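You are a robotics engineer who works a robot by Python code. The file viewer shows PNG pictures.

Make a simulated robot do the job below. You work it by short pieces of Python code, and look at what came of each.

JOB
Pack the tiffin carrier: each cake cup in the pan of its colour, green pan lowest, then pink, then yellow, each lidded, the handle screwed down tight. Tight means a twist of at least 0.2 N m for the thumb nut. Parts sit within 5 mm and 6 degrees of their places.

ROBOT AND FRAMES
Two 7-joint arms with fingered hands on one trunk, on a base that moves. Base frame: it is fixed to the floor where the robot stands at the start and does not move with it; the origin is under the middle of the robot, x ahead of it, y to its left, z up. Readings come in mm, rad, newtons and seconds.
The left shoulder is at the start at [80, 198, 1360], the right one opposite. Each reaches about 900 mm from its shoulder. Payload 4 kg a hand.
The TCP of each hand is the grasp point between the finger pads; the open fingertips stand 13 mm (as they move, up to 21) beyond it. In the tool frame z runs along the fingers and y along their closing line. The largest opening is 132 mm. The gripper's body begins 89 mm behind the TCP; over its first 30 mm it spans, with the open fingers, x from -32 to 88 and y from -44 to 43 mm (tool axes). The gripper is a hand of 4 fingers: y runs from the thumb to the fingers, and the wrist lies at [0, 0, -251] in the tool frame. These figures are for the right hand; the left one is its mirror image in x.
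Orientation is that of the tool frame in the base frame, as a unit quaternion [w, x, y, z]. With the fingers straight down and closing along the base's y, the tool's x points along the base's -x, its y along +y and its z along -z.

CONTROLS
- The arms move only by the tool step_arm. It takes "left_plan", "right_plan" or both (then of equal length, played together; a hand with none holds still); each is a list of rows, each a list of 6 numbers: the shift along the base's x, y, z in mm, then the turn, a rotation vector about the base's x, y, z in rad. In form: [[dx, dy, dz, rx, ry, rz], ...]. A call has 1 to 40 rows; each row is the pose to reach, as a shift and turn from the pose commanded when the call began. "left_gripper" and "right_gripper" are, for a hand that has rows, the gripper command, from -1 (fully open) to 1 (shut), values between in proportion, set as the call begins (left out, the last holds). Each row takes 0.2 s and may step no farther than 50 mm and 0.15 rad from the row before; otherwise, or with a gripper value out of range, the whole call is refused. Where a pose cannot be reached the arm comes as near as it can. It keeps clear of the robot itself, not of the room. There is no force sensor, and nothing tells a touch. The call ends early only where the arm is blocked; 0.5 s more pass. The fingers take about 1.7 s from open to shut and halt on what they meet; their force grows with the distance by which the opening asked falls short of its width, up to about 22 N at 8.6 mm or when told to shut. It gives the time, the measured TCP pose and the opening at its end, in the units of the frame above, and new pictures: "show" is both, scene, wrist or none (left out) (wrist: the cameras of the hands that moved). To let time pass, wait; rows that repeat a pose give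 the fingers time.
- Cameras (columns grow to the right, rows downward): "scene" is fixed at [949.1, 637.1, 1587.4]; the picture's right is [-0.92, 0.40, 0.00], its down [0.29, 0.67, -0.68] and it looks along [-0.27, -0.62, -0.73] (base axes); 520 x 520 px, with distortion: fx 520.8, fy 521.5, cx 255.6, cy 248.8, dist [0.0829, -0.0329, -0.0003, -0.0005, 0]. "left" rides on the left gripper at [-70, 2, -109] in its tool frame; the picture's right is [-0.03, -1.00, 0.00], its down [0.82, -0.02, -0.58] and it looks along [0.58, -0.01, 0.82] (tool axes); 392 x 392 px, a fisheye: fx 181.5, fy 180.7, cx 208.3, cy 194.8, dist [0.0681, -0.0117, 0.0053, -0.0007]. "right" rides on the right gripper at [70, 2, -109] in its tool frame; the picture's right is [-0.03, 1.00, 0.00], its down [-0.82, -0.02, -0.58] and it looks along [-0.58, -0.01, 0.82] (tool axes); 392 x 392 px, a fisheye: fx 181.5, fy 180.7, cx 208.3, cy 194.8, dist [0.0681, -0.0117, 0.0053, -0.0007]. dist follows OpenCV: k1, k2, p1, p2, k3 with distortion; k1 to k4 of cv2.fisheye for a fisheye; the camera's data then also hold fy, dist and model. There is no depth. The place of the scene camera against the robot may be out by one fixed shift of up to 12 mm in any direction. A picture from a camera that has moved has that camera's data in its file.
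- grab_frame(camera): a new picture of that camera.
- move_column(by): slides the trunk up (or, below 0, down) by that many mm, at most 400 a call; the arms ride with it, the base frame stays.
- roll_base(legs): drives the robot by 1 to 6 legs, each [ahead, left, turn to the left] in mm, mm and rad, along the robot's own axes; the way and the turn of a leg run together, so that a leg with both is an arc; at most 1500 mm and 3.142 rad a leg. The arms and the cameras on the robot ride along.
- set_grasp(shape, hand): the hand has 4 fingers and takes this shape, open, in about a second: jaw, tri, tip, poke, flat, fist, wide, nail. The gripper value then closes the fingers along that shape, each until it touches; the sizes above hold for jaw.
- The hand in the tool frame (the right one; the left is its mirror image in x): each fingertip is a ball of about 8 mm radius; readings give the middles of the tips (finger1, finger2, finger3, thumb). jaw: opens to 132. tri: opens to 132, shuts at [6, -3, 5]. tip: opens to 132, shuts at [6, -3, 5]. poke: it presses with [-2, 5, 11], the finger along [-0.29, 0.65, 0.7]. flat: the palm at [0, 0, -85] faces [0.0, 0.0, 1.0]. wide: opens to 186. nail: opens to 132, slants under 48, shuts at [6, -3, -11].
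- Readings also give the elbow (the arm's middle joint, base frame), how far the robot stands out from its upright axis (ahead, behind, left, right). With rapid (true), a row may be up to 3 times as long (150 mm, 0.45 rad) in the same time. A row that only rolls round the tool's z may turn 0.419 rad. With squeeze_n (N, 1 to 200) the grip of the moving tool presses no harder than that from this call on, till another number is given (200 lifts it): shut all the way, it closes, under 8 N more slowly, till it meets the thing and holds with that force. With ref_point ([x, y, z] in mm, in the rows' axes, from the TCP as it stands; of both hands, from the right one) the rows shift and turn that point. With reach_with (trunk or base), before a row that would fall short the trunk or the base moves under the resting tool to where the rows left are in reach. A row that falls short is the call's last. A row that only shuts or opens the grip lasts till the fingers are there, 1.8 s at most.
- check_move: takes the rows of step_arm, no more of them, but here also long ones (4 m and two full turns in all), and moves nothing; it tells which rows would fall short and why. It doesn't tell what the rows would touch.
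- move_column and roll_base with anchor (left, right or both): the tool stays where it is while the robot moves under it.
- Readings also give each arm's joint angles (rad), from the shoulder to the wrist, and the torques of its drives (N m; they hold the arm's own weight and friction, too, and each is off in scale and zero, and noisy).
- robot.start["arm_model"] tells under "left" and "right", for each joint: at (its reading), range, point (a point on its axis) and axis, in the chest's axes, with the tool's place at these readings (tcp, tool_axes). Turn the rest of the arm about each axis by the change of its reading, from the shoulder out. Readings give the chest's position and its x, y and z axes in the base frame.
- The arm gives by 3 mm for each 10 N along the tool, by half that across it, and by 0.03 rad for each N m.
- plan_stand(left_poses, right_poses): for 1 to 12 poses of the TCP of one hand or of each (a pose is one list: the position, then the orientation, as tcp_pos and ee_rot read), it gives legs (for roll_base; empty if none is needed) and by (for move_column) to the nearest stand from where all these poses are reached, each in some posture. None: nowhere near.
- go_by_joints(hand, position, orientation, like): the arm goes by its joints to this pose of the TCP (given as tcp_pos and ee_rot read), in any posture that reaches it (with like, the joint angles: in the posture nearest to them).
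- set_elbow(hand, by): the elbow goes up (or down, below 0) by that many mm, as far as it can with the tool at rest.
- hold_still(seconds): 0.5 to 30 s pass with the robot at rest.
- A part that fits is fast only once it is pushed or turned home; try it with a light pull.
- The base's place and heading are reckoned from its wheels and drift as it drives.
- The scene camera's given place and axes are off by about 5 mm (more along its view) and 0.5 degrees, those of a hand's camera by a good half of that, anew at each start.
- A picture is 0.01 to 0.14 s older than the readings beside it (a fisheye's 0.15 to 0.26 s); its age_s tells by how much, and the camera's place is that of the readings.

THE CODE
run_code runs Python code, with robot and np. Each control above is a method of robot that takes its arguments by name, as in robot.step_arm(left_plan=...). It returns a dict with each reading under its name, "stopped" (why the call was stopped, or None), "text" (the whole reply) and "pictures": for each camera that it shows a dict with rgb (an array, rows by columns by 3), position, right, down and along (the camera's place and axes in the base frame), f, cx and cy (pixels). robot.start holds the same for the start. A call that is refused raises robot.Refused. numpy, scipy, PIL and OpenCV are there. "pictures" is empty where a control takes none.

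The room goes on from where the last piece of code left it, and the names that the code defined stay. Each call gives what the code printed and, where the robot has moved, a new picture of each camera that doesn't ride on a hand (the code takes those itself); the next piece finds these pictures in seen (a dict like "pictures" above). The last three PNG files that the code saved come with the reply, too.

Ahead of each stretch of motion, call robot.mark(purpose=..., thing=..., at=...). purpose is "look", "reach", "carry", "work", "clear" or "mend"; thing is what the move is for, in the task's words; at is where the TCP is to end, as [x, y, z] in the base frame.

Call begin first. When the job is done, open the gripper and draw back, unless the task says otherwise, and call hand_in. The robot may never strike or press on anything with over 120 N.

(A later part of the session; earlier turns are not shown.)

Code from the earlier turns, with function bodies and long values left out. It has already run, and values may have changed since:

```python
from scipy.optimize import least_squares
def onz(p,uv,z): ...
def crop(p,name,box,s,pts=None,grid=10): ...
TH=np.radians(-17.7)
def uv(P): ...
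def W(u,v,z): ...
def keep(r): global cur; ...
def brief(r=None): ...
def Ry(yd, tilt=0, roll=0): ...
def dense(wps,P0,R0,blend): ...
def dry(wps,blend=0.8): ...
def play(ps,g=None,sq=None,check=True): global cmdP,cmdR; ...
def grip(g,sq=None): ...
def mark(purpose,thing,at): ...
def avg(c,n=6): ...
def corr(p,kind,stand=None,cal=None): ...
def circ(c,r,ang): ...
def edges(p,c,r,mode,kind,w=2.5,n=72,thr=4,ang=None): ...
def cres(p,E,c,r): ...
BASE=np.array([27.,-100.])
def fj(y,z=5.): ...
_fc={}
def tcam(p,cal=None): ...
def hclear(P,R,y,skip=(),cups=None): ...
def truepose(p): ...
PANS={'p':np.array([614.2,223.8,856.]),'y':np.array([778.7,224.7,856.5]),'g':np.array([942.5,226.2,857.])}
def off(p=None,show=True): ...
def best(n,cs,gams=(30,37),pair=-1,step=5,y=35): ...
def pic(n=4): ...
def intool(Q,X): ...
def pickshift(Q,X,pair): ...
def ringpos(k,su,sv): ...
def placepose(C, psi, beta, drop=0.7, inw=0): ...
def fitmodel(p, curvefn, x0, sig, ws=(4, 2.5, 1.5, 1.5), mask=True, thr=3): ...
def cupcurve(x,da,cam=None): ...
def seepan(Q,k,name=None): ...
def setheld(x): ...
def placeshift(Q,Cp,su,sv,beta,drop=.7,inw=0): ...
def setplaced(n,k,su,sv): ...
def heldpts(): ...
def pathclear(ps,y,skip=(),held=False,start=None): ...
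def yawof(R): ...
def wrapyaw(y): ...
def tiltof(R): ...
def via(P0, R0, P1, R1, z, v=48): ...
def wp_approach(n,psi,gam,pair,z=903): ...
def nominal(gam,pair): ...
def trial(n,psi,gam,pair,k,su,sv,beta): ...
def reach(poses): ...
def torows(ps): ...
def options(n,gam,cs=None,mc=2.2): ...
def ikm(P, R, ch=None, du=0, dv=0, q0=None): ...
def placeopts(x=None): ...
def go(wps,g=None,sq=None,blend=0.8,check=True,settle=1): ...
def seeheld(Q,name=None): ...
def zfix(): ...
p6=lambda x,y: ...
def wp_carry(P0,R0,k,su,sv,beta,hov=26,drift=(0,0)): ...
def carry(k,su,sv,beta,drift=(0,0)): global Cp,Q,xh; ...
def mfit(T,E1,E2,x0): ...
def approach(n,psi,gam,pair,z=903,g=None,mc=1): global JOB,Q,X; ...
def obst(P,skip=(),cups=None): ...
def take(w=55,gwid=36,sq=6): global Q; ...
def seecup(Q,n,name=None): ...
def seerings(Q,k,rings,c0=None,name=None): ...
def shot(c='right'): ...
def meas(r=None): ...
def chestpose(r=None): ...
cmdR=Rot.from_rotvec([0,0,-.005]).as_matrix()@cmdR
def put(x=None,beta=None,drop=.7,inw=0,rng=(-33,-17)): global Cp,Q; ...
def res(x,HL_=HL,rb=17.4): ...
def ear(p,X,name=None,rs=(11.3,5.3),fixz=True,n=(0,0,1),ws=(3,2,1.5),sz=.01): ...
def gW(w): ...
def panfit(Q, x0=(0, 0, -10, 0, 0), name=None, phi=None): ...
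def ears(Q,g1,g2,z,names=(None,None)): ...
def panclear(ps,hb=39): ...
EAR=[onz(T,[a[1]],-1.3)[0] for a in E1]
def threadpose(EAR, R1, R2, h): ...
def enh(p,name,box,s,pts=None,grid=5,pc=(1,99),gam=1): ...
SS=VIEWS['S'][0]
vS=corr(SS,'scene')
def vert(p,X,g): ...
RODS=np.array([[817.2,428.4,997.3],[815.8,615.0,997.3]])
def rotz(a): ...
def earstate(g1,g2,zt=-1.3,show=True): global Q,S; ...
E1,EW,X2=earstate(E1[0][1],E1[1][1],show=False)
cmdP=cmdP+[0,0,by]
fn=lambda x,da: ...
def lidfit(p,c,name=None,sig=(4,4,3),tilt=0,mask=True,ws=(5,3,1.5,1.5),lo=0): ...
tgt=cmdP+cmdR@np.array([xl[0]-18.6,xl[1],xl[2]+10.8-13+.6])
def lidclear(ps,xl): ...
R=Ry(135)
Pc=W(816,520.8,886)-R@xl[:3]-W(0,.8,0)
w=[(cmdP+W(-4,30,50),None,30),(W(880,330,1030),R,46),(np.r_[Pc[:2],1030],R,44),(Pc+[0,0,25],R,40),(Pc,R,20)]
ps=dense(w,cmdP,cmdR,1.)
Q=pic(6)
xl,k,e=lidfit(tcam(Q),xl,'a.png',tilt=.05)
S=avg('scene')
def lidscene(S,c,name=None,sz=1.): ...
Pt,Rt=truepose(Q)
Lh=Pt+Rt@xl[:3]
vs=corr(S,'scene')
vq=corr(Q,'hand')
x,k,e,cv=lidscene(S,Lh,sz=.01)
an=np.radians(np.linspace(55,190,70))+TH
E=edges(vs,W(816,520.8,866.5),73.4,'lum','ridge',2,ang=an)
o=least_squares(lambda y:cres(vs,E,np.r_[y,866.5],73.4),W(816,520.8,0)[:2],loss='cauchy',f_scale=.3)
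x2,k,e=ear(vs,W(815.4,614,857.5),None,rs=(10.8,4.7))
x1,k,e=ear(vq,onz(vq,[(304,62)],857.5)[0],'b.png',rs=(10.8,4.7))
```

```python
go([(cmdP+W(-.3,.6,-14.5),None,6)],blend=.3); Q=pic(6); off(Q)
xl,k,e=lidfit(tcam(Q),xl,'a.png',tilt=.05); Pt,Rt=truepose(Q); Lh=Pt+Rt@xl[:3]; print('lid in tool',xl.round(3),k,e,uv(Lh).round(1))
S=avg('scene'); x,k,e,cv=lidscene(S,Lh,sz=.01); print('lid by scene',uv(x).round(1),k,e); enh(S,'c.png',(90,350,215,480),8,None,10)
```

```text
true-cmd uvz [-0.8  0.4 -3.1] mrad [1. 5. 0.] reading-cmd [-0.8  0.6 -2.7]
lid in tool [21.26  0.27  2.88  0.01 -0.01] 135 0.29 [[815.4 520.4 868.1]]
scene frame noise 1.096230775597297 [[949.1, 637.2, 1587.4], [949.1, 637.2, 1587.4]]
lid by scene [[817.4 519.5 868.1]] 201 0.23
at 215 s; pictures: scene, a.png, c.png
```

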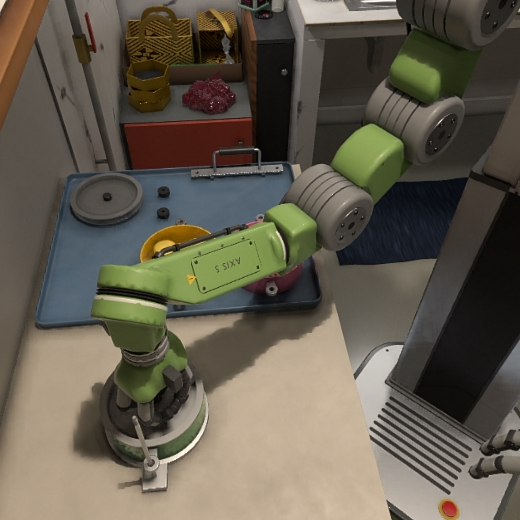

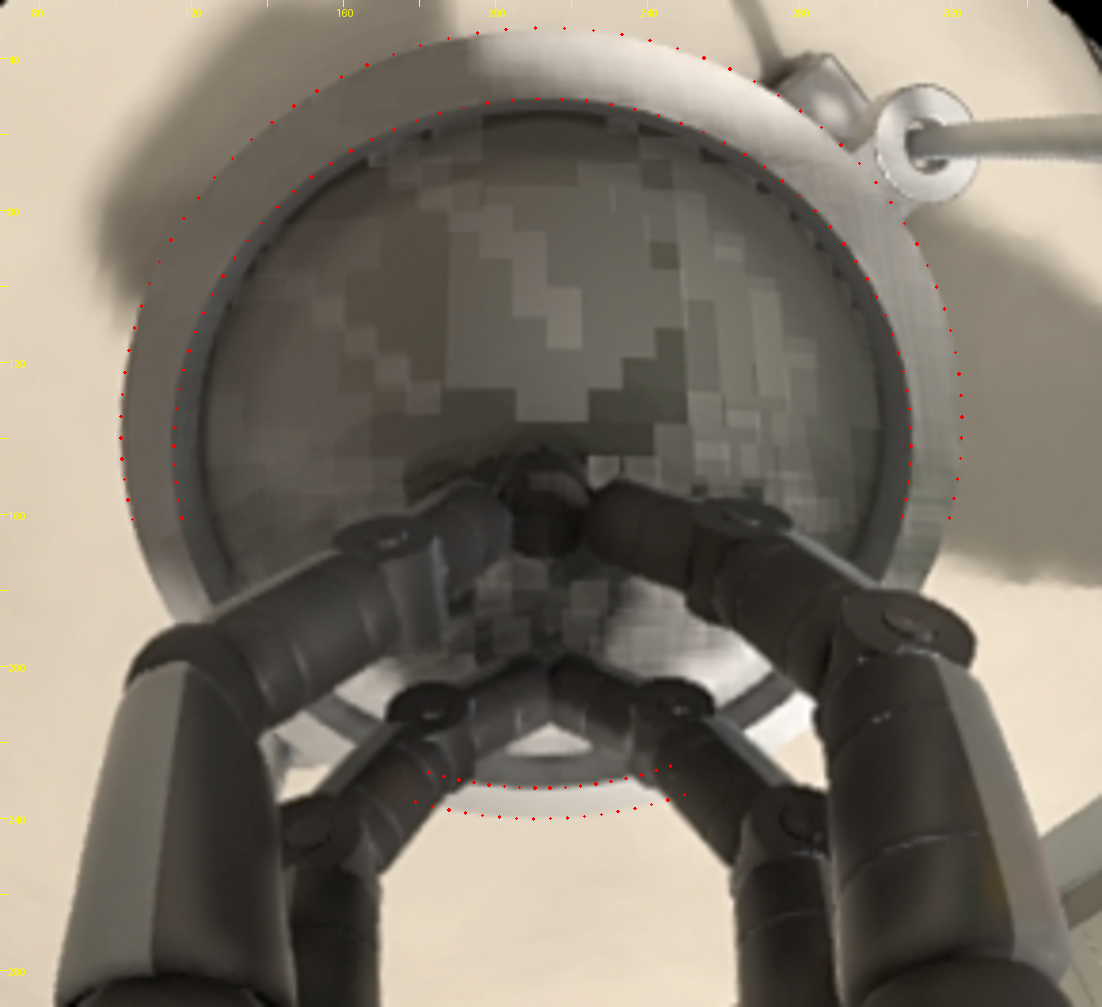

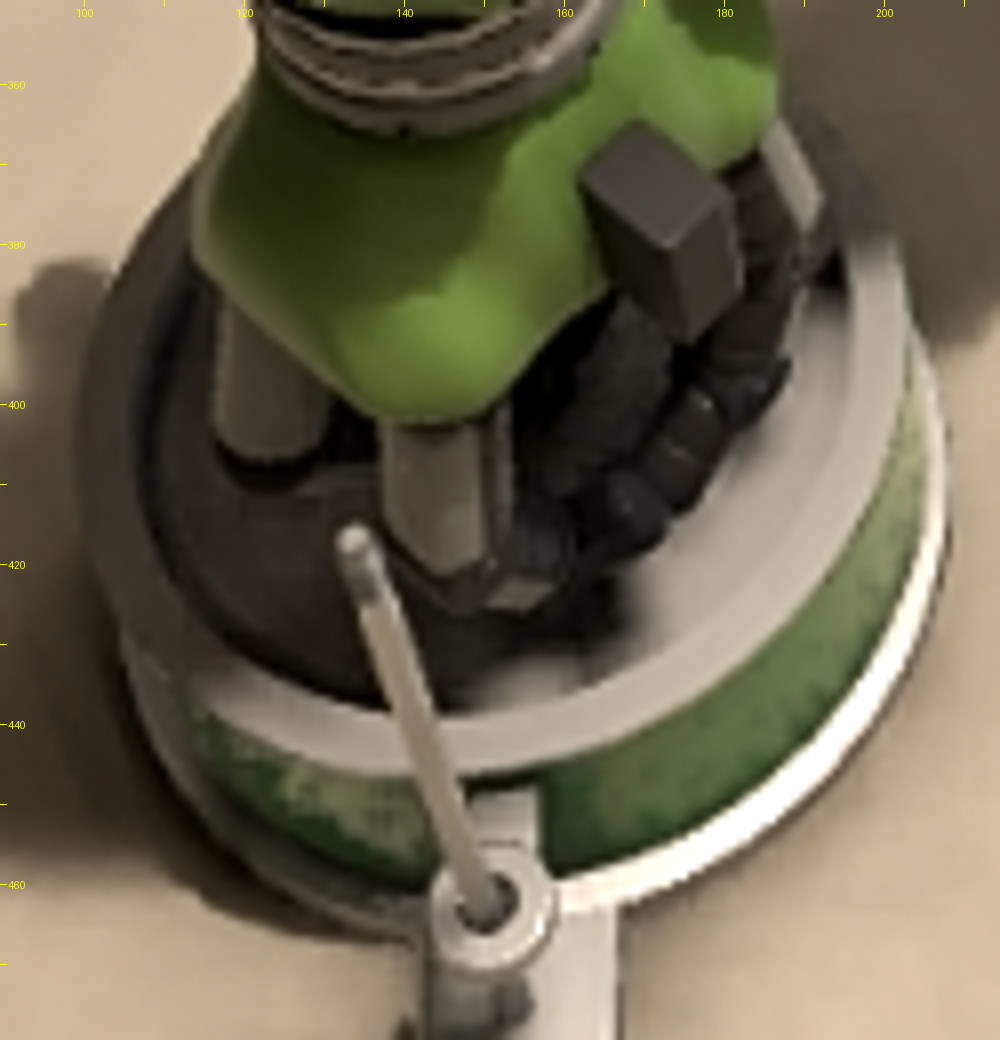

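```python
mark('clear','lid',cmdP+[0,0,140]); play([(cmdP-[0,0,1.5],cmdR)]*3,gW(32),200,False); print(cur['right_fingertips'])
tp=np.array(cur['right_fingertips']); assert tp[0,1]-tp[3,1]>36
Q=pic(); xl2,k,e=lidfit(tcam(Q),xl,None,tilt=.05); Pt,Rt=truepose(Q); print('lid in tool',xl2.round(3),k,e,uv(Pt+Rt@xl2[:3]).round(1))
w=[(np.r_[cmdP[:2],1012],None,38),(W(735,455,1005),Ry(135),46),(W(650,290,925),None,46),(W(616.1,227.7,888),None,36)]
ps=dense(w,cmdP,cmdR,.9); print(len(ps),pathclear(ps,74,('pang','g1','g2','g3','g4')),pathclear(ps[1:],30,('pang','g1','g2','g3','g4')))
mark('reach','pink pan',W(616.1,227.7,846)); go(w,g=gW(174),blend=.9); brief(); print(cur['right_fingertips'])
Q=pic(6); off(Q); Cp=seepan(Q,'p'); crop(Q,'a.png',(0,0,392,392),2.6,None,20)
S=avg('scene'); enh(S,'c.png',(90,280,225,500),5,None,10)
```

```text
[[18.4, 24.8, 5.0], [-18.6, 19.6, 5.5], [-18.4, -18.2, 4.1], [18.9, -23.5, 4.1]]
lid in tool [21.05  0.23  4.32  0.   -0.01] 141 0.22 [[816.1 520.3 866. ]]
14 [(16.1, 'rods', 0), (16.1, 'rods', 0), (16.1, 'rods', 1)] [(18.4, 'rods', 0), (18.4, 'rods', 0), (18.4, 'rods', 1)]
Traceback (most recent call last):
  File "code149", line 7, in <module>
    mark('reach','pink pan',W(616.1,227.7,846)); go(w,g=gW(174),blend=.9); brief(); print(cur['right_fingertips'])
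                                                 ~~^^^^^^^^^^^^^^^^^^^^^^
  File "code60", line 3, in go
    ps=dense(wps,cmdP,cmdR,blend); return play(ps+[ps[-1]]*settle,g,sq,check)
                                          ~~~~^^^^^^^^^^^^^^^^^^^^^^^^^^^^^^^
  File "code16", line 33, in play
    if 'every row' not in c['text']: raise RuntimeError(c['text'][:400])
                                     ^^^^^^^^^^^^^^^^^^^^^^^^^^^^^^^^^^^
RuntimeError: right hand would fall short: row 9, 10, 11, 12, 13, 14, 15 (row 9: the arm would meet the robot's body; short by 21.0 mm and 0.0 rad; another posture of the arm reaches the last pose; with reach_with the robot looks for a place from which the rows are in reach)
right fingertips at the last pose, as now bent (base frame): [[645.0, 6.0, 882.0], [633.0, 40.0, 880.0], [667.0, 58.0, 880.0], [688.0, 27.
at 216 s; pictures: scene
```

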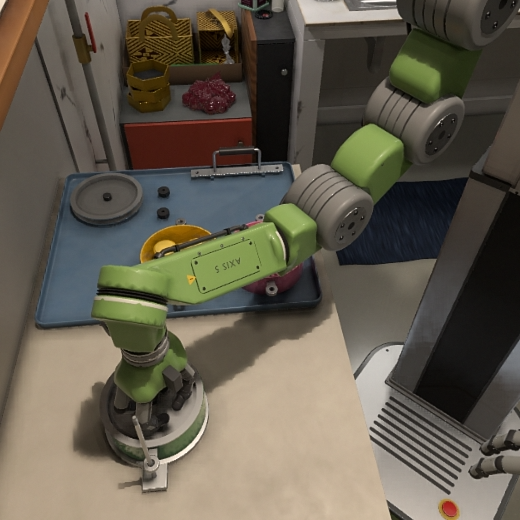

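```python
brief(); print(cur['right_elbow'])
top=(np.r_[cmdP[:2],1012],None,38)
for mid in ([(770,440,1010),(760,300,930),(690,235,892)],[(780,440,1010),(790,290,930),(720,215,892)],[(770,440,1010),(770,280,930),(690,200,892)],[(790,400,1010),(800,250,930),(700,190,892)]):
    w=[top]+[(W(*m),Ry(135),46) for m in mid]+[(W(616.1,227.7,888),None,36),(W(616.1,227.7,846),None,36),(W(616.1,227.7,910),None,36)]
    ps=dense(w,cmdP,cmdR,.9); r=robot.check_move(right_plan=torows(ps)); print(len(ps),r['text'].split('\n')[0][:200],pathclear(ps[:-4],74,('pang','g1','g2','g3','g4'))[0])
```

```text
t 216.5 stop None uvz [803.6 538.9 869.4] yaw 135.0 zax [ 0.  0. -1.] w 32.1 chest 1339.1 q [ 0.24  0.17  0.67  0.96  2.32  2.27 -1.03]
[634.6, 190.9, 1087.2]
18 every row is in reach (2.3, 'rods', 8)
19 every row is in reach (-3.4, 'rods', 7)
19 every row is in reach (-3.1, 'rods', 8)
20 every row is in reach (4.2, 'rods', 7)
at 216 s; pictures: scene
```

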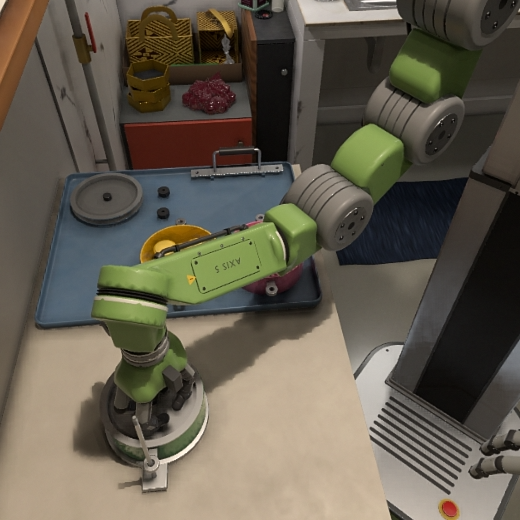

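```python
_fj0=fj
def fj(y,z=5.):
    if y<=74: return _fj0(y,z)
    J=_fj0(74.); a=np.arcsin((y-27)/115.05)-np.arctan2(47,105); c,s=np.cos(a),np.sin(a); return BASE+(J-BASE)@np.array([[c,-s],[s,c]])
_fc.clear(); print(fj(101.).round(1).tolist())
GS=('pang','g1','g2','g3','g4')
w=[(np.r_[cmdP[:2],1020],None,38),(W(775,345,1020),Ry(135),46),(W(745,275,945),None,46),(W(690,235,895),None,46),(W(616.1,227.7,888),None,36)]
ps=dense(w,cmdP,cmdR,.9); c=pathclear(ps[2:],95,GS); print(len(ps),c,pathclear(ps,40,GS)); assert c[0][0]>8
mark('reach','pink pan',W(616.1,227.7,846)); go(w,g=gW(174),blend=.9); brief(); print(cur['right_fingertips'])
Q=pic(6); off(Q); Cp=seepan(Q,'p'); crop(Q,'a.png',(0,0,392,392),2.6,None,20)
S=avg('scene'); enh(S,'c.png',(90,280,225,500),5,None,10)
```

```text
[[27.0, -100.0], [68.5, -62.4], [89.7, -33.3], [101.0, -11.9]]
16 [(11.8, 'rods', 7), (14.6, 'rods', 0), (18.4, 'rods', 6)] [(10.0, 'rods', 7), (16.8, 'rods', 0), (16.8, 'rods', 0)]
t 220.3 stop None uvz [620.8 229.2 885.4] yaw 135.0 zax [-0. -0. -1.] w 174.8 chest 1331.4 q [ 1.02 -1.03  1.22  1.66  2.27  2.35 -1.87]
[[17.9, 96.0, -7.7], [-17.5, 95.4, -8.4], [-18.3, -95.4, -7.5], [18.6, -94.8, -10.3]]
  true-cmd uvz [ 1.4 -1.2 -3.6] mrad [ 0.  0. -0.] reading-cmd [ 2.8 -1.5 -2.6]
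  pan p [616.6 226.  856.6] map [616.1 227.7 856. ] 122 0.13
scene frame noise 1.0921148667943201 [[949.1, 637.2, 1587.4], [949.1, 637.2, 1587.4]]
at 220 s; pictures: scene, a.png, c.png
```

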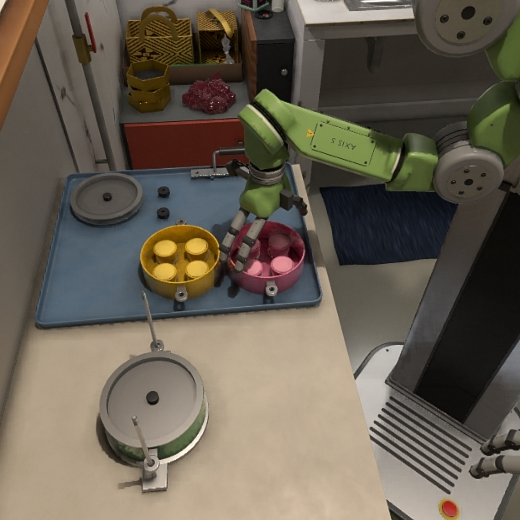

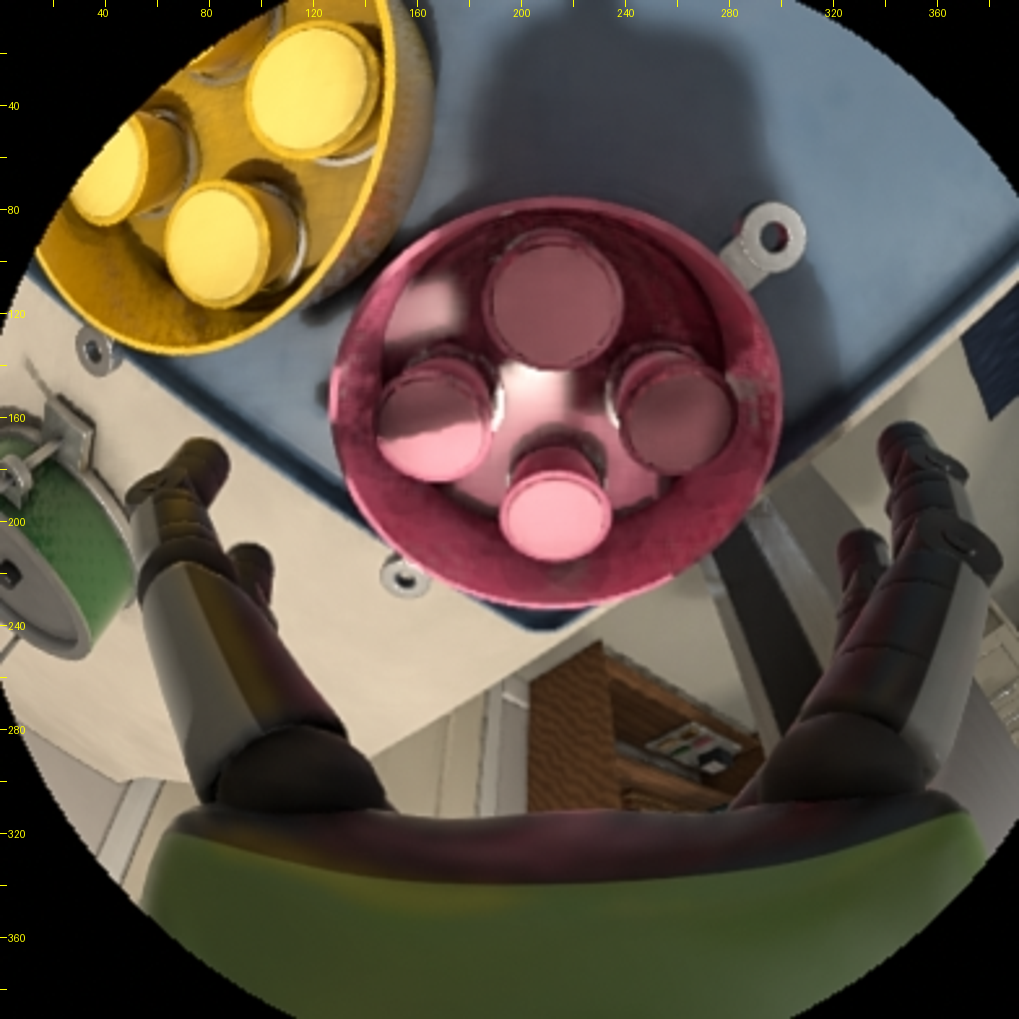

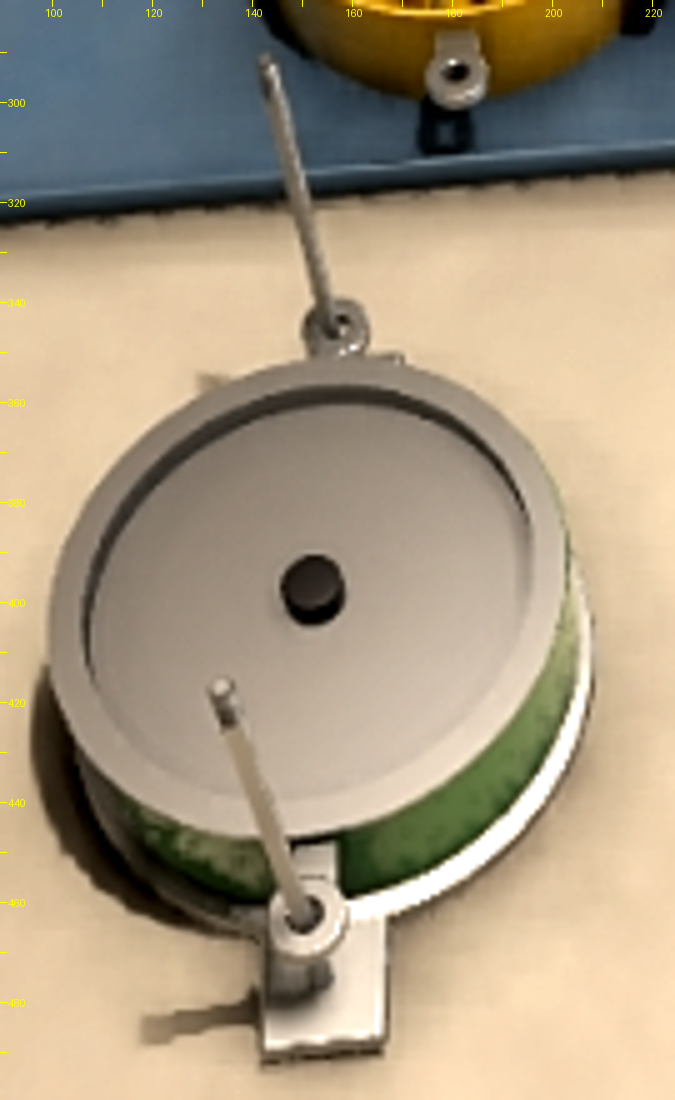

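```python
def shiftof(A,B,c,h=5):
    # sub-pixel shift of patch round c from picture A to picture B
    from scipy.ndimage import map_coordinates
    a=A['rgb'].astype(float).mean(2); b=B['rgb'].astype(float).mean(2); yy,xx=np.mgrid[-h:h+.1:.5,-h:h+.1:.5]
    pa=map_coordinates(a,[yy+c[1],xx+c[0]],order=3); pa=(pa-pa.mean())/pa.std()
    def f(d): pb=map_coordinates(b,[yy+c[1]+d[1],xx+c[0]+d[0]],order=3); return ((pb-pb.mean())/pb.std()-pa).ravel()
    o=least_squares(f,[0.01,0.01],diff_step=.1,x_scale=1); return o.x.round(2),round(float(np.sqrt((o.fun**2).mean())),2)
for nm,c in (('tip1',(142,293)),('tab2 corner L',(143,489)),('tab2 corner R',(166,487)),('tray corner',(40,322)),('disc R',(207,420))): print(nm,shiftof(SS,S,c))
vs=corr(S,'scene'); x,k,e=lidfit(vs,W(816.5,520.5,867),None,sig=(4,4,.01),mask=False,ws=(3,2,1.5)); print('lid',uv(x[:3]).round(1),k,e)
x,k,e=lidfit(vs,W(816.5,520.5,867),None,sig=(4,4,5),mask=False,ws=(3,2,1.5),tilt=.03); print('lid',uv(x[:3]).round(1),x[3:].round(3),k,e)
enh(S,'b.png',(122,407,146,431),30,[(134.1,417.0)],2)
vq=corr(Q,'hand'); ee=[]
for g in ((297,90.7),(156,221.5)):
    x,k,r=ear(vq,onz(vq,[g],Cp[2]-9.3)[0],None,rs=(10.9,4.7)); ee.append(x[:3]); print(uv(x[:3])[0].round(1),x[3:].round(2),k,r)
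d=uv(ee[1]-ee[0])[0]; print('ear line',np.degrees(np.arctan2(-d[0],d[1])).round(2),np.hypot(*d[:2]).round(1))
```

```text
tip1 (array([ 0.6 , -0.34]), 0.44)
tab2 corner L (array([-0.31, -0.18]), 0.46)
tab2 corner R (array([-0.38, -0.17]), 0.28)
tray corner (array([-0.05, -0.07]), 0.19)
disc R (array([-1.74,  7.42]), 0.86)
lid [[817.4 520.3 867. ]] 232 0.21
lid [[818.  518.4 863.3]] [ 0. -0.] 230 0.12
[617.  133.  847.3] [10.64  4.63] 62 0.09
[615.8 319.7 847.3] [11.53  4.32] 52 0.15
ear line 0.37 186.8
at 220 s; pictures: b.png
```

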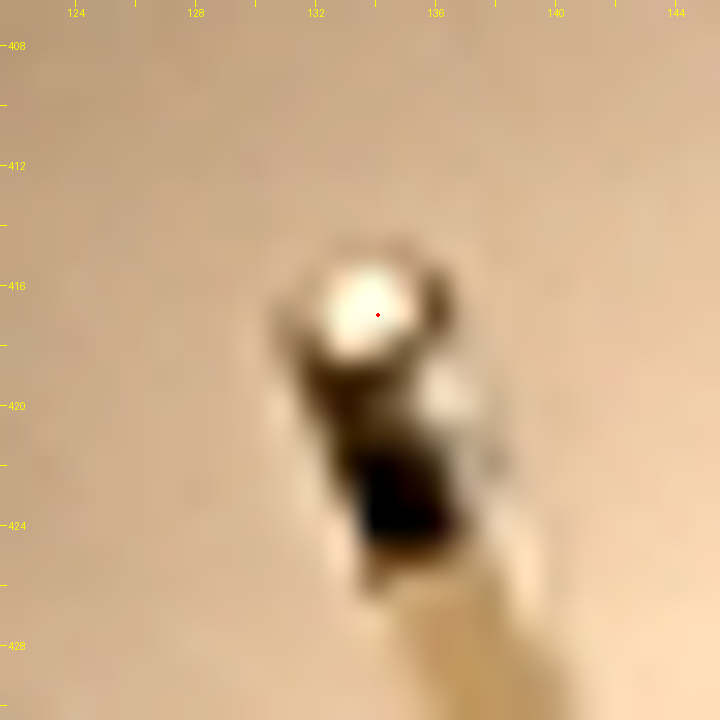

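```python
RODS=uv(onz(vS,[(142.6,291.3),(133.65,416.85)],997.0)); print(RODS.round(1))
def takepan(k):
    global Q,E1,EAR
    Pt,Rt=truepose(Q); tgt=cmdP+(Cp-[0,0,11.0]-Pt); print(uv(tgt-cmdP)[0]); assert np.hypot(*(tgt-cmdP)[:2])<7
    go([(tgt,None,20)],blend=.6,settle=0); grip(gW(128),200); print(cur['right_fingertips'],cur['right_gripper_width'])
    Q=pic(); off(Q); T=tcam(Q); vq=corr(Q,'hand'); x=seepan(Q,k); c=intool(Q,x); print('  rim in tool',c.round(1))
    E0=ears(Q,(323,93),(145.5,250),c[2]+9); print([(a[0].round(1),a[1].round(1),a[3]) for a in E0],np.linalg.norm(E0[0][0]-E0[1][0]))
    return E0
E0=takepan('p'); crop(Q,'a.png',(0,0,392,392),2.6,None,20)
for w in ([(cmdP+W(3,0,55),None,22),(W(690,235,915),None,40),(W(745,275,975),None,44),(W(775,335,1048),None,44),(W(816.5,521,1048),None,42),(W(816.5,521,1018),None,20)],):
    ps=dense(w,cmdP,cmdR,.9); print(panclear(ps)); dry(w,.9)
```

```text
[[816.3 427.6 997. ]
 [816.3 614.6 997. ]]
[ -0.95  -0.51 -38.83]
[[17.8, 77.6, 2.3], [-17.7, 77.4, 3.7], [-17.6, -78.4, 2.0], [19.0, -77.6, 2.1]] 141.1
  true-cmd uvz [-1.7  0.1 -2.3] mrad [2. 7. 3.] reading-cmd [-1.6  0.  -1.6]
  pan p [615.9 226.2 857.3] map [616.1 227.7 856. ] 96 0.14
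  rim in tool [  2.4  -0.9 -10.4]
[(array([68.3, 64. , -1.4]), array([321.7,  92.1]), 0.11), (array([-64.3, -66.8,  -1.4]), array([144.1, 248.4]), 0.14)] 186.31144273914174
10.9
16 right hand would fall short: row 9, 10, 11, 12 (row 9: joint 3, 6 at its end (1 is at the shoulder); short by 43.0 mm and 0.0 rad; another posture of the arm reaches the last pose; with reach_with the robot looks for a place from which the rows are in reach)
at 223 s; pictures: scene, a.png
```

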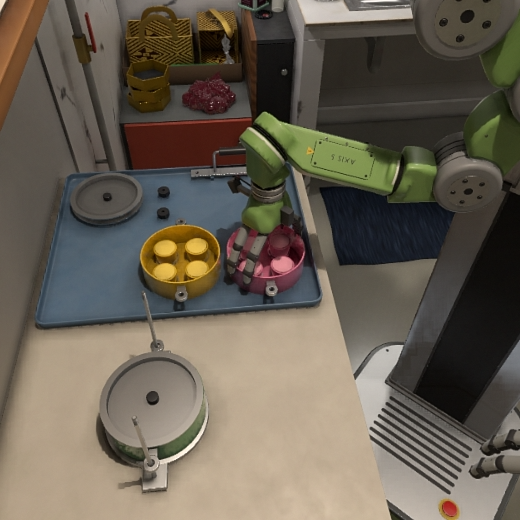

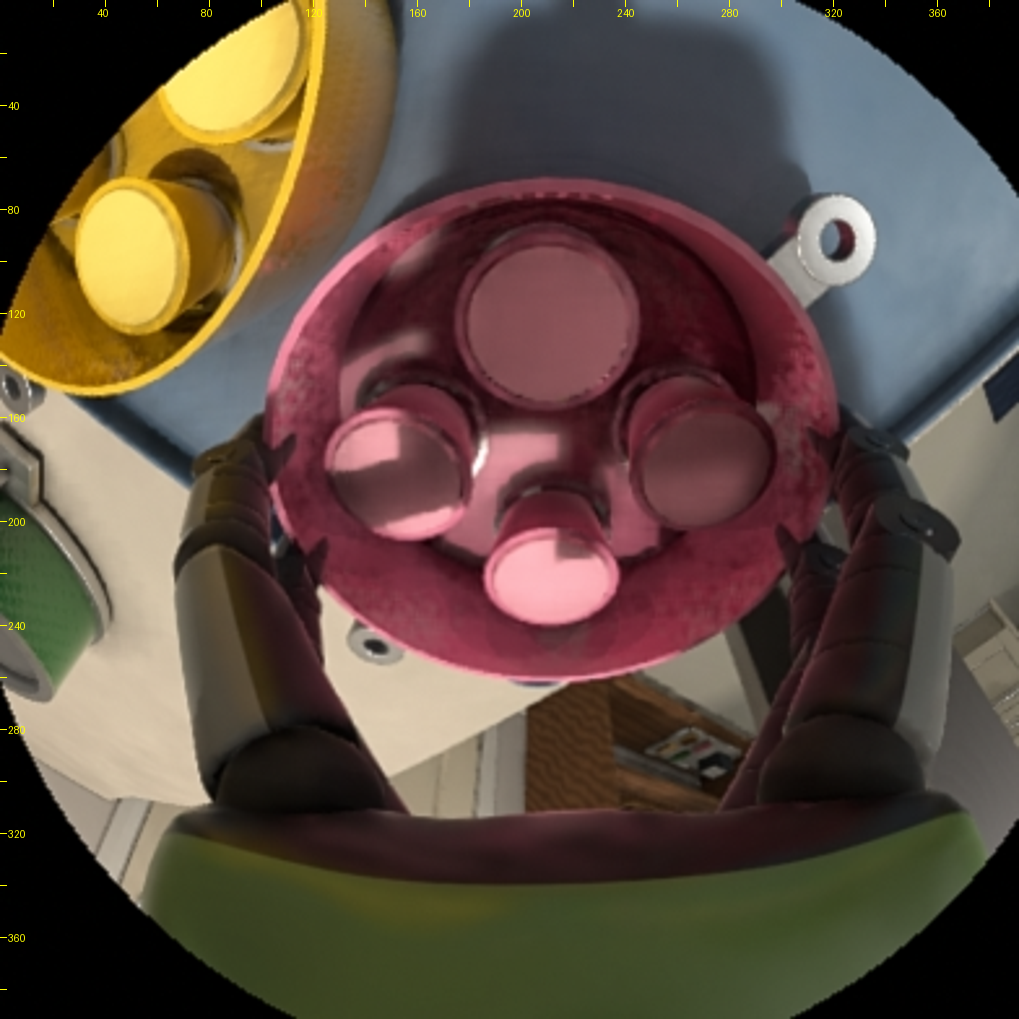

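```python
mark('carry','pink pan',W(816.5,521,906)); keep(robot.move_column(by=45)); cmdP=cmdP+[0,0,45]; brief(); print(cur['right_fingertips'])
Q=pic(); off(Q); E1=ears(Q,E0[0][1],E0[1][1],-1.); print([(a[0].round(1),a[1].round(1),a[3]) for a in E1],np.linalg.norm(E1[0][0]-E1[1][0]))
EAR=[a[0] for a in E1]; P,R=threadpose(EAR,W(*RODS[0]),W(*RODS[1]),19); P=P-W(.8,1.2,-1); print(uv(P)[0],yawof(R))
for mid in ([(690,235,918),(760,275,980),(790,335,1046)],[(700,235,918),(790,265,980),(810,325,1046)]):
    w=[(cmdP+W(4,0,20),None,18)]+[(W(*m),None,42) for m in mid]+[(np.r_[P[:2],1046],R,42),(P,R,20)]
    ps=dense(w,cmdP,cmdR,.9); print(panclear(ps),min(max(np.hypot(*(uv(a)[0][:2]-PANS['y'][:2]))-149,a[2]-39-857) for a,b in ps)); dry(w,.9)
```

```text
t 224.1 stop None uvz [616.7 229.7 892.2] yaw 135.0 zax [-0.  0. -1.] w 138.3 chest 1370.2 q [ 1.02 -0.97  1.09  1.66  2.33  2.25 -1.8 ]
[[18.0, 78.9, 1.6], [-18.7, 76.5, 1.9], [-17.6, -78.4, 2.0], [19.0, -77.6, 2.1]]
  true-cmd uvz [-0.4  0.8 -2.4] mrad [ 1.  3. -0.] reading-cmd [-0.4 -0.5 -2. ]
[(array([68.4, 64.6, -1. ]), array([322.1,  92.1]), 0.14), (array([-64.1, -66.4,  -1. ]), array([144.5, 247.9]), 0.12)] 186.28667836196107
[ 813.36  520.81 1016.  ] 134.65372804446054
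10.0 12.749504220173407
15 every row is in reach
10.0 12.819671357837791
16 every row is in reach
at 224 s; pictures: scene
```

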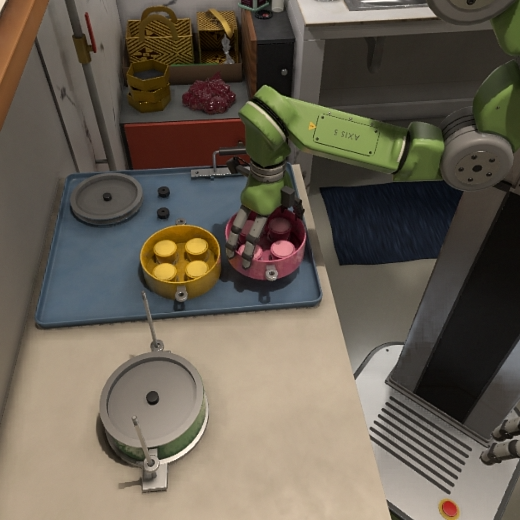

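```python
w=[(cmdP+W(4,0,20),None,18)]+[(W(*m),None,42) for m in [(690,235,918),(760,275,980),(790,335,1048)]]+[(np.r_[P[:2],1048],R,42),(P,R,20)]
go(w,blend=.9); brief(); print(cur['right_fingertips'])
E1,EW,X2=earstate(E1[0][1],E1[1][1],zt=-.7); off(Q); print(RODS.round(1))
```

```text
t 227.8 stop None uvz [ 816.3  522.3 1010.3] yaw 134.5 zax [-0. -0. -1.] w 138.3 chest 1375.1 q [ 0.28  0.09  1.17  0.67  2.15  2.5  -1.23]
[[18.0, 78.9, 1.6], [-18.7, 76.5, 1.9], [-17.6, -78.4, 2.0], [19.0, -77.6, 2.1]]
 ears px [array([323.3,  92. ]), array([145. , 247.1])] [0.18, 0.14] sep 185.9
 by hand [[815.0, 424.5, 1011.7], [816.3, 610.5, 1011.5]] ear2 tri [ 815.8  612.1 1010.3] [[0.1, -0.0], [-0.1, -0.0]] 61 0.16
  true-cmd uvz [ 0.3 -1.5 -5.1] mrad [-1.  1. -3.] reading-cmd [ 1.1 -1.5 -5.7]
[[816.3 427.6 997. ]
 [816.3 614.6 997. ]]
at 228 s; pictures: scene, a.png, b.png
```

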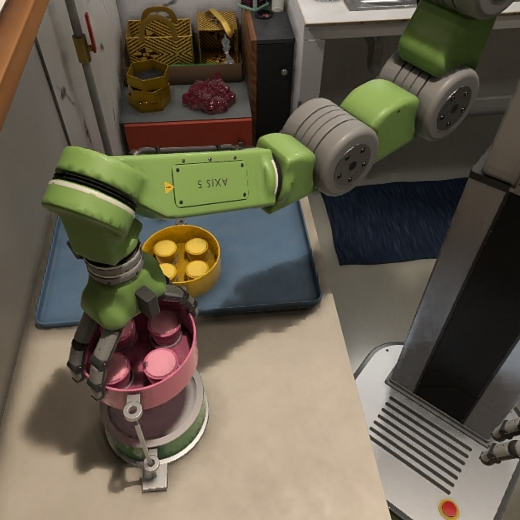

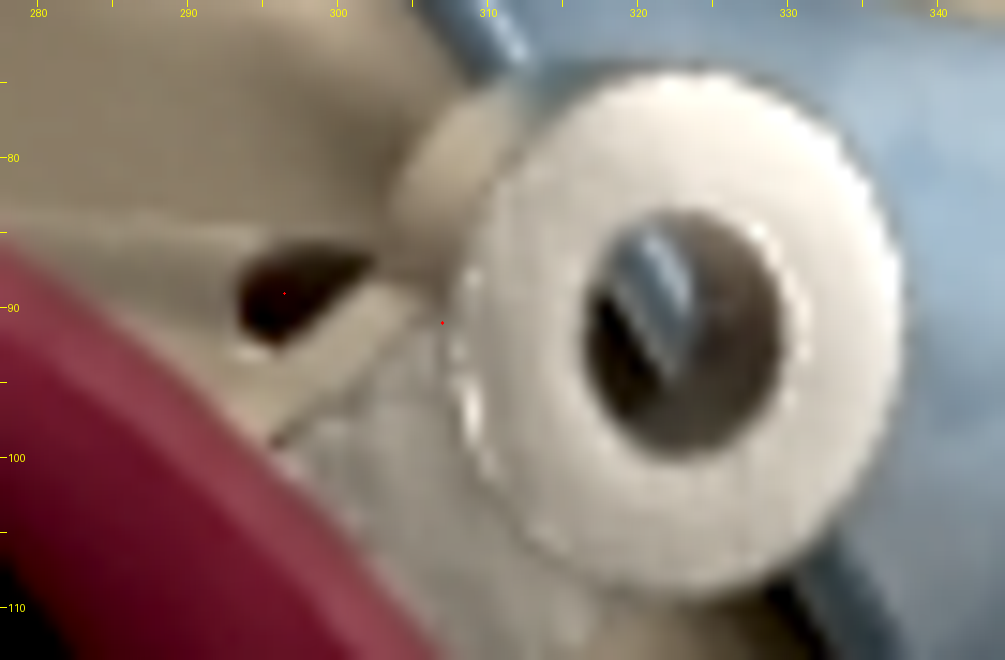

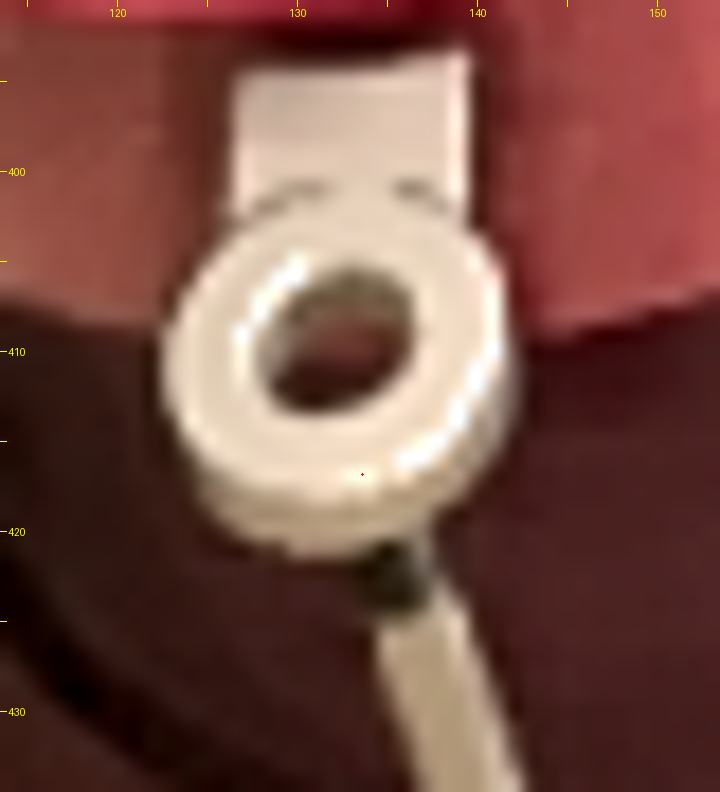

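```python
go([(cmdP+W(.9,2.8,-2.5),rotz(.004)@cmdR,5)],blend=.3); E1,EW,X2=earstate(E1[0][1],E1[1][1],zt=-.3); off(Q); print(RODS.round(1))
```

```text
ears px [array([323.4,  92. ]), array([145. , 247.1])] [0.13, 0.14] sep 186.6
 by hand [[816.4, 428.9, 1010.0], [816.3, 615.5, 1010.0]] ear2 tri [ 816.   616.1 1009.6] [[-0.1, 0.0], [0.1, 0.0]] 59 0.13
  true-cmd uvz [ 0.4  0.3 -3.8] mrad [1. 4. 1.] reading-cmd [-0.6 -0.3 -3.4]
[[816.3 427.6 997. ]
 [816.3 614.6 997. ]]
at 229 s; pictures: scene, a.png, b.png
```

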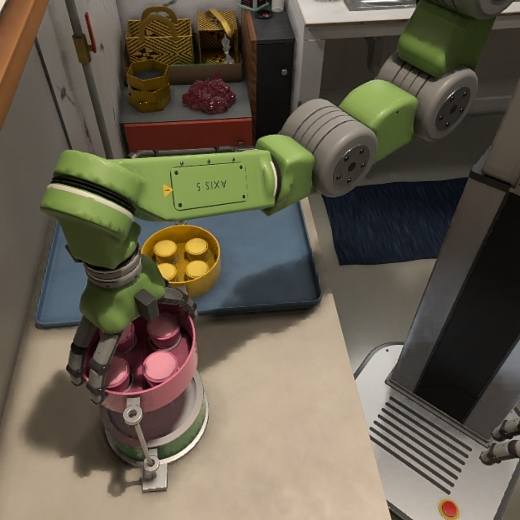

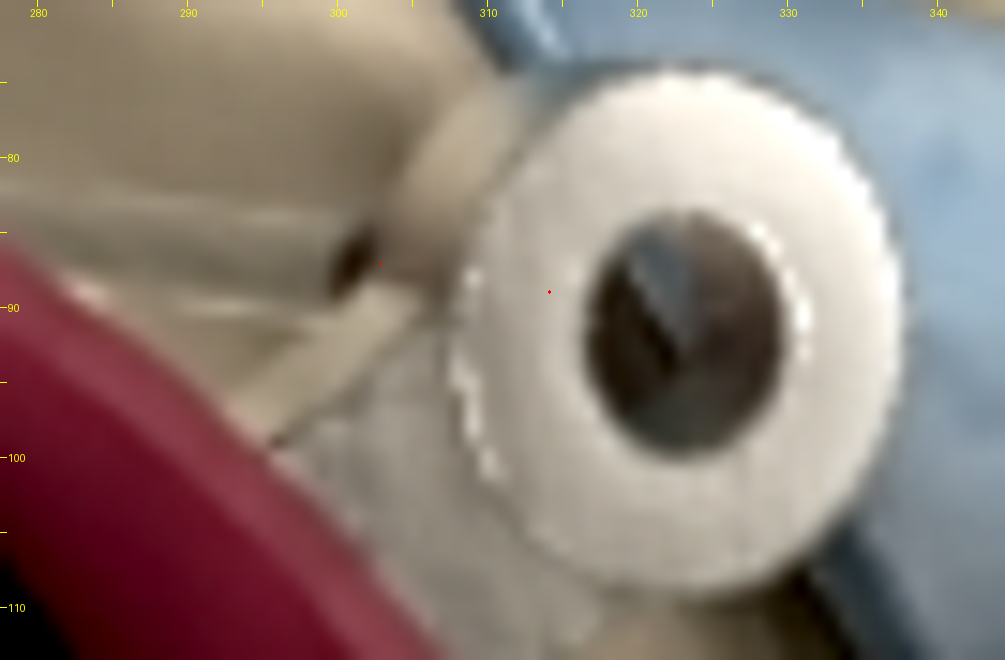

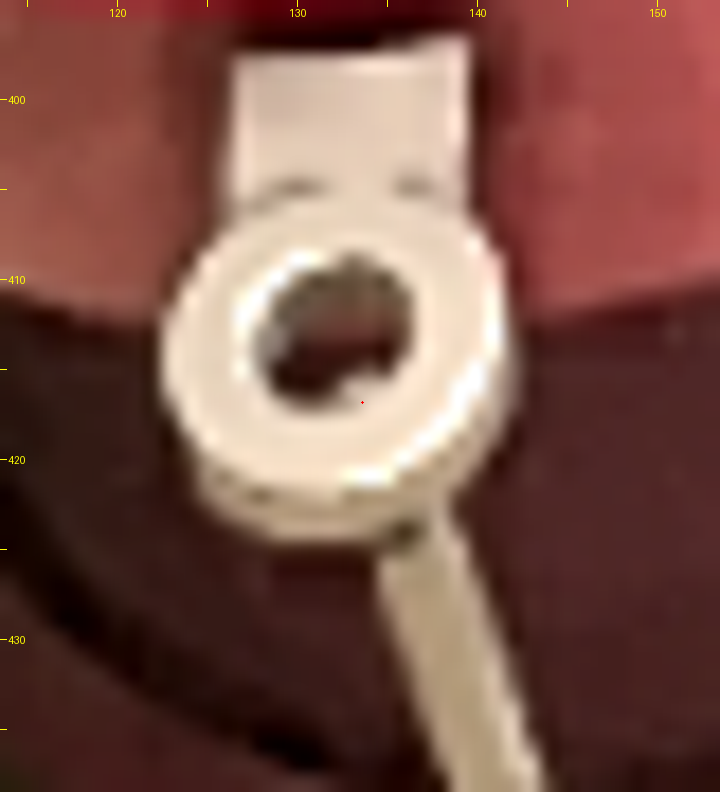

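```python
go([(cmdP+W(.2,-1.1,-2),None,4),(cmdP+W(.3,-1.1,-15),None,6)],blend=.3); E1,EW,X2=earstate(E1[0][1],E1[1][1],zt=-.3); off(Q)
```

```text
ears px [array([323.4,  92.1]), array([144.8, 247. ])] [0.16, 0.14] sep 186.6
 by hand [[815.2, 427.2, 994.9], [814.9, 613.8, 994.7]] ear2 tri [815.5 615.1 994. ] [[0.8, -0.4], [-1.0, -0.3]] 61 0.13
  true-cmd uvz [-1.3 -0.3 -4. ] mrad [0. 4. 3.] reading-cmd [-0.5  0.  -4. ]
at 230 s; pictures: scene, a.png, b.png
```

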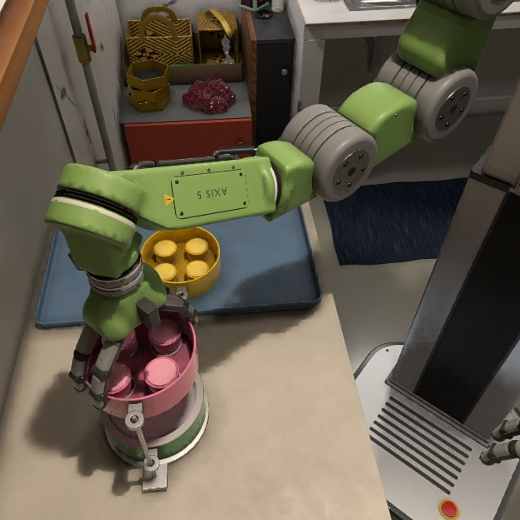

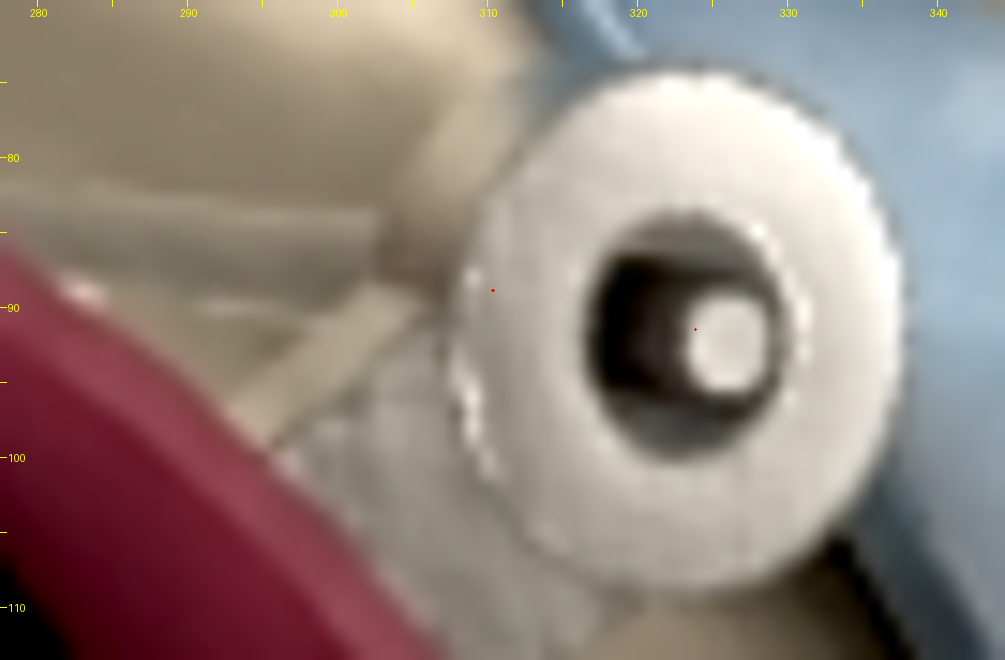

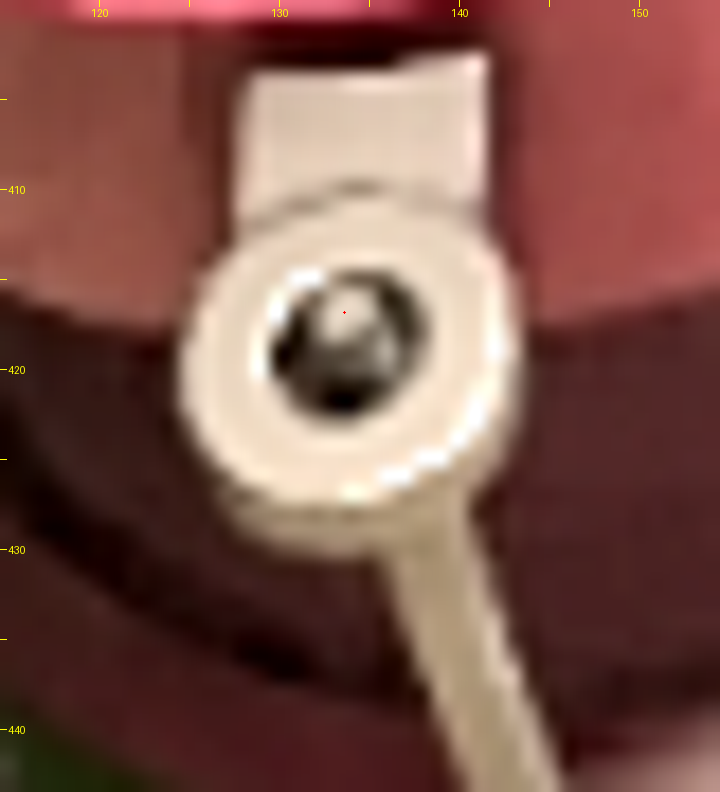

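```python
P=cmdP+W(.5,0,-85); go([(cmdP+W(.4,0,-12),None,12),(P+[0,0,9],None,28),(P,None,7)],blend=.6); brief()
E1,EW,X2=earstate(E1[0][1],E1[1][1],zt=-.3,show=False); off(Q); print(cur['right_fingertips'])
enh(S,'b.png',(80,320,230,510),5.5,None,10)
```

```text
t 232.0 stop None uvz [815.2 527.2 910.1] yaw 134.9 zax [-0.  0. -1.] w 138.3 chest 1375.1 q [ 0.28  0.12  0.85  0.78  2.38  2.18 -1.01]
 ears px [array([323.3,  91.9]), array([145.3, 247.2])] [0.25, 0.19] sep 186.6
 by hand [[814.6, 428.5, 910.2], [814.2, 615.1, 910.4]] ear2 tri [814.8 615.9 910. ] [[0.7, -0.3], [-0.9, -0.3]] 57 0.09
  true-cmd uvz [-2.3  1.  -3.5] mrad [2. 4. 1.] reading-cmd [-1.8  1.7 -3.4]
[[18.0, 78.9, 1.6], [-18.7, 76.5, 1.9], [-17.6, -78.4, 2.0], [19.0, -77.6, 2.1]]
at 232 s; pictures: scene, b.png
```

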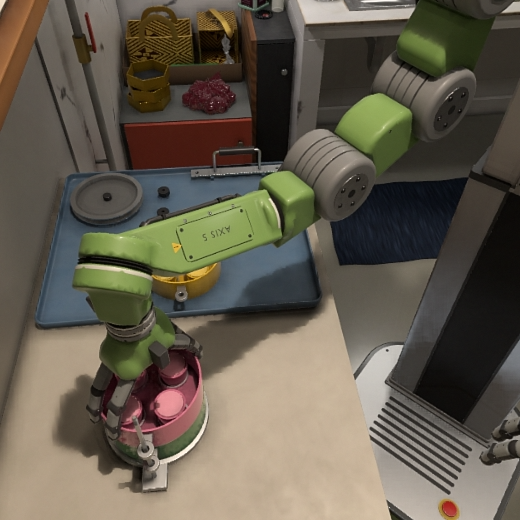

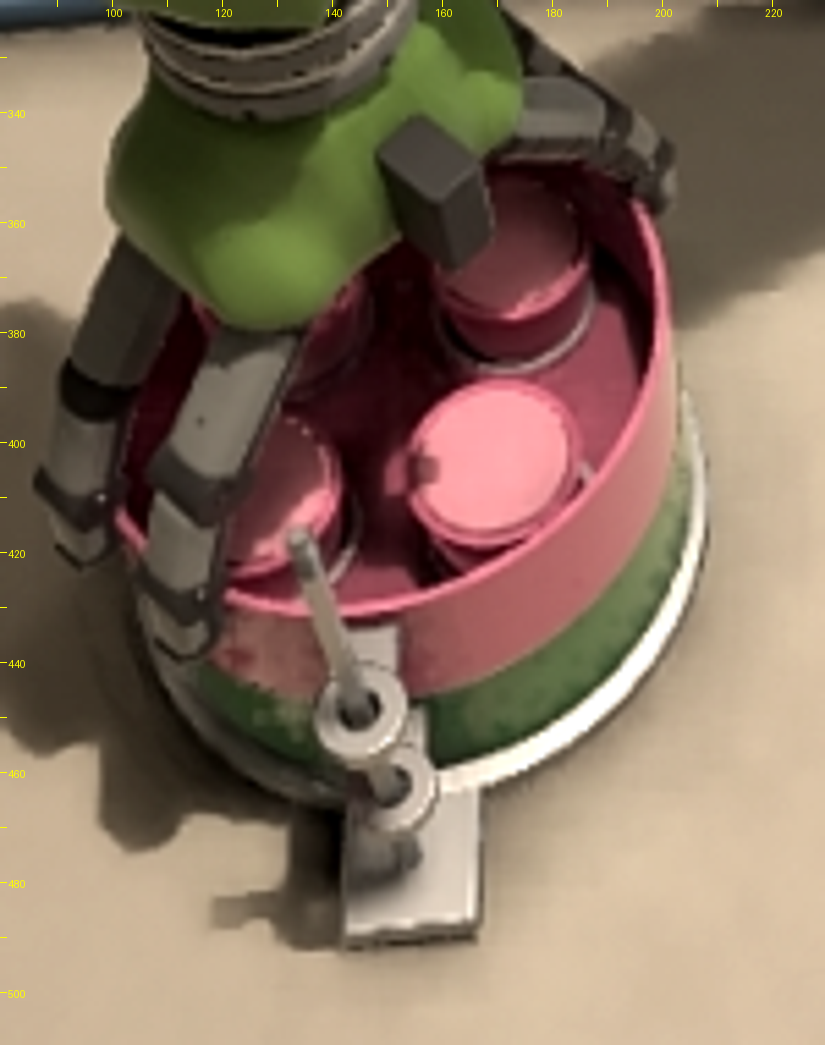

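```python
go([(cmdP+W(1.5,-1.1,-2.8),None,4)],blend=.3,settle=0); print(uv(meas()[0]-cmdP).round(1))
mark('clear','pink pan',W(816,521,1020)); grip(gW(166),200); print(cur['right_fingertips']); brief()
Q=pic(); off(Q); PANS['p']=np.array([816.3,521.1,917.5]); Cp=seepan(Q,'p')
S=avg('scene'); enh(S,'b.png',(80,320,230,510),5.5,None,10)
x,k,e=lidfit(corr(S,'scene'),W(939.5,18,833),None,sig=(4,4,.01),mask=False,ws=(3,2,1.5)); print('lid 2',uv(x[:3]).round(1),k,e); LID2=uv(x[:3])[0]
```

```text
[[-1.9  2.  -1.8]]
[[17.7, 91.0, -6.3], [-17.8, 91.1, -6.8], [-17.5, -92.1, -5.6], [19.0, -91.1, -5.5]]
t 234.3 stop None uvz [817.5 524.7 906.4] yaw 135.0 zax [-0.  0. -1.] w 166.5 chest 1375.2 q [ 0.28  0.13  0.83  0.77  2.39  2.17 -1.  ]
  true-cmd uvz [-2.  -0.  -3.9] mrad [-0.  3.  2.] reading-cmd [-1.   0.3 -4.3]
  pan p [814.2 521.6 918.8] map [816.3 521.1 917.5] 105 0.18
scene frame noise 1.097005543024363 [[949.1, 637.2, 1587.4], [949.1, 637.2, 1587.4]]
lid 2 [[938.8  19.1 833. ]] 234 0.19
at 234 s; pictures: scene, b.png
```

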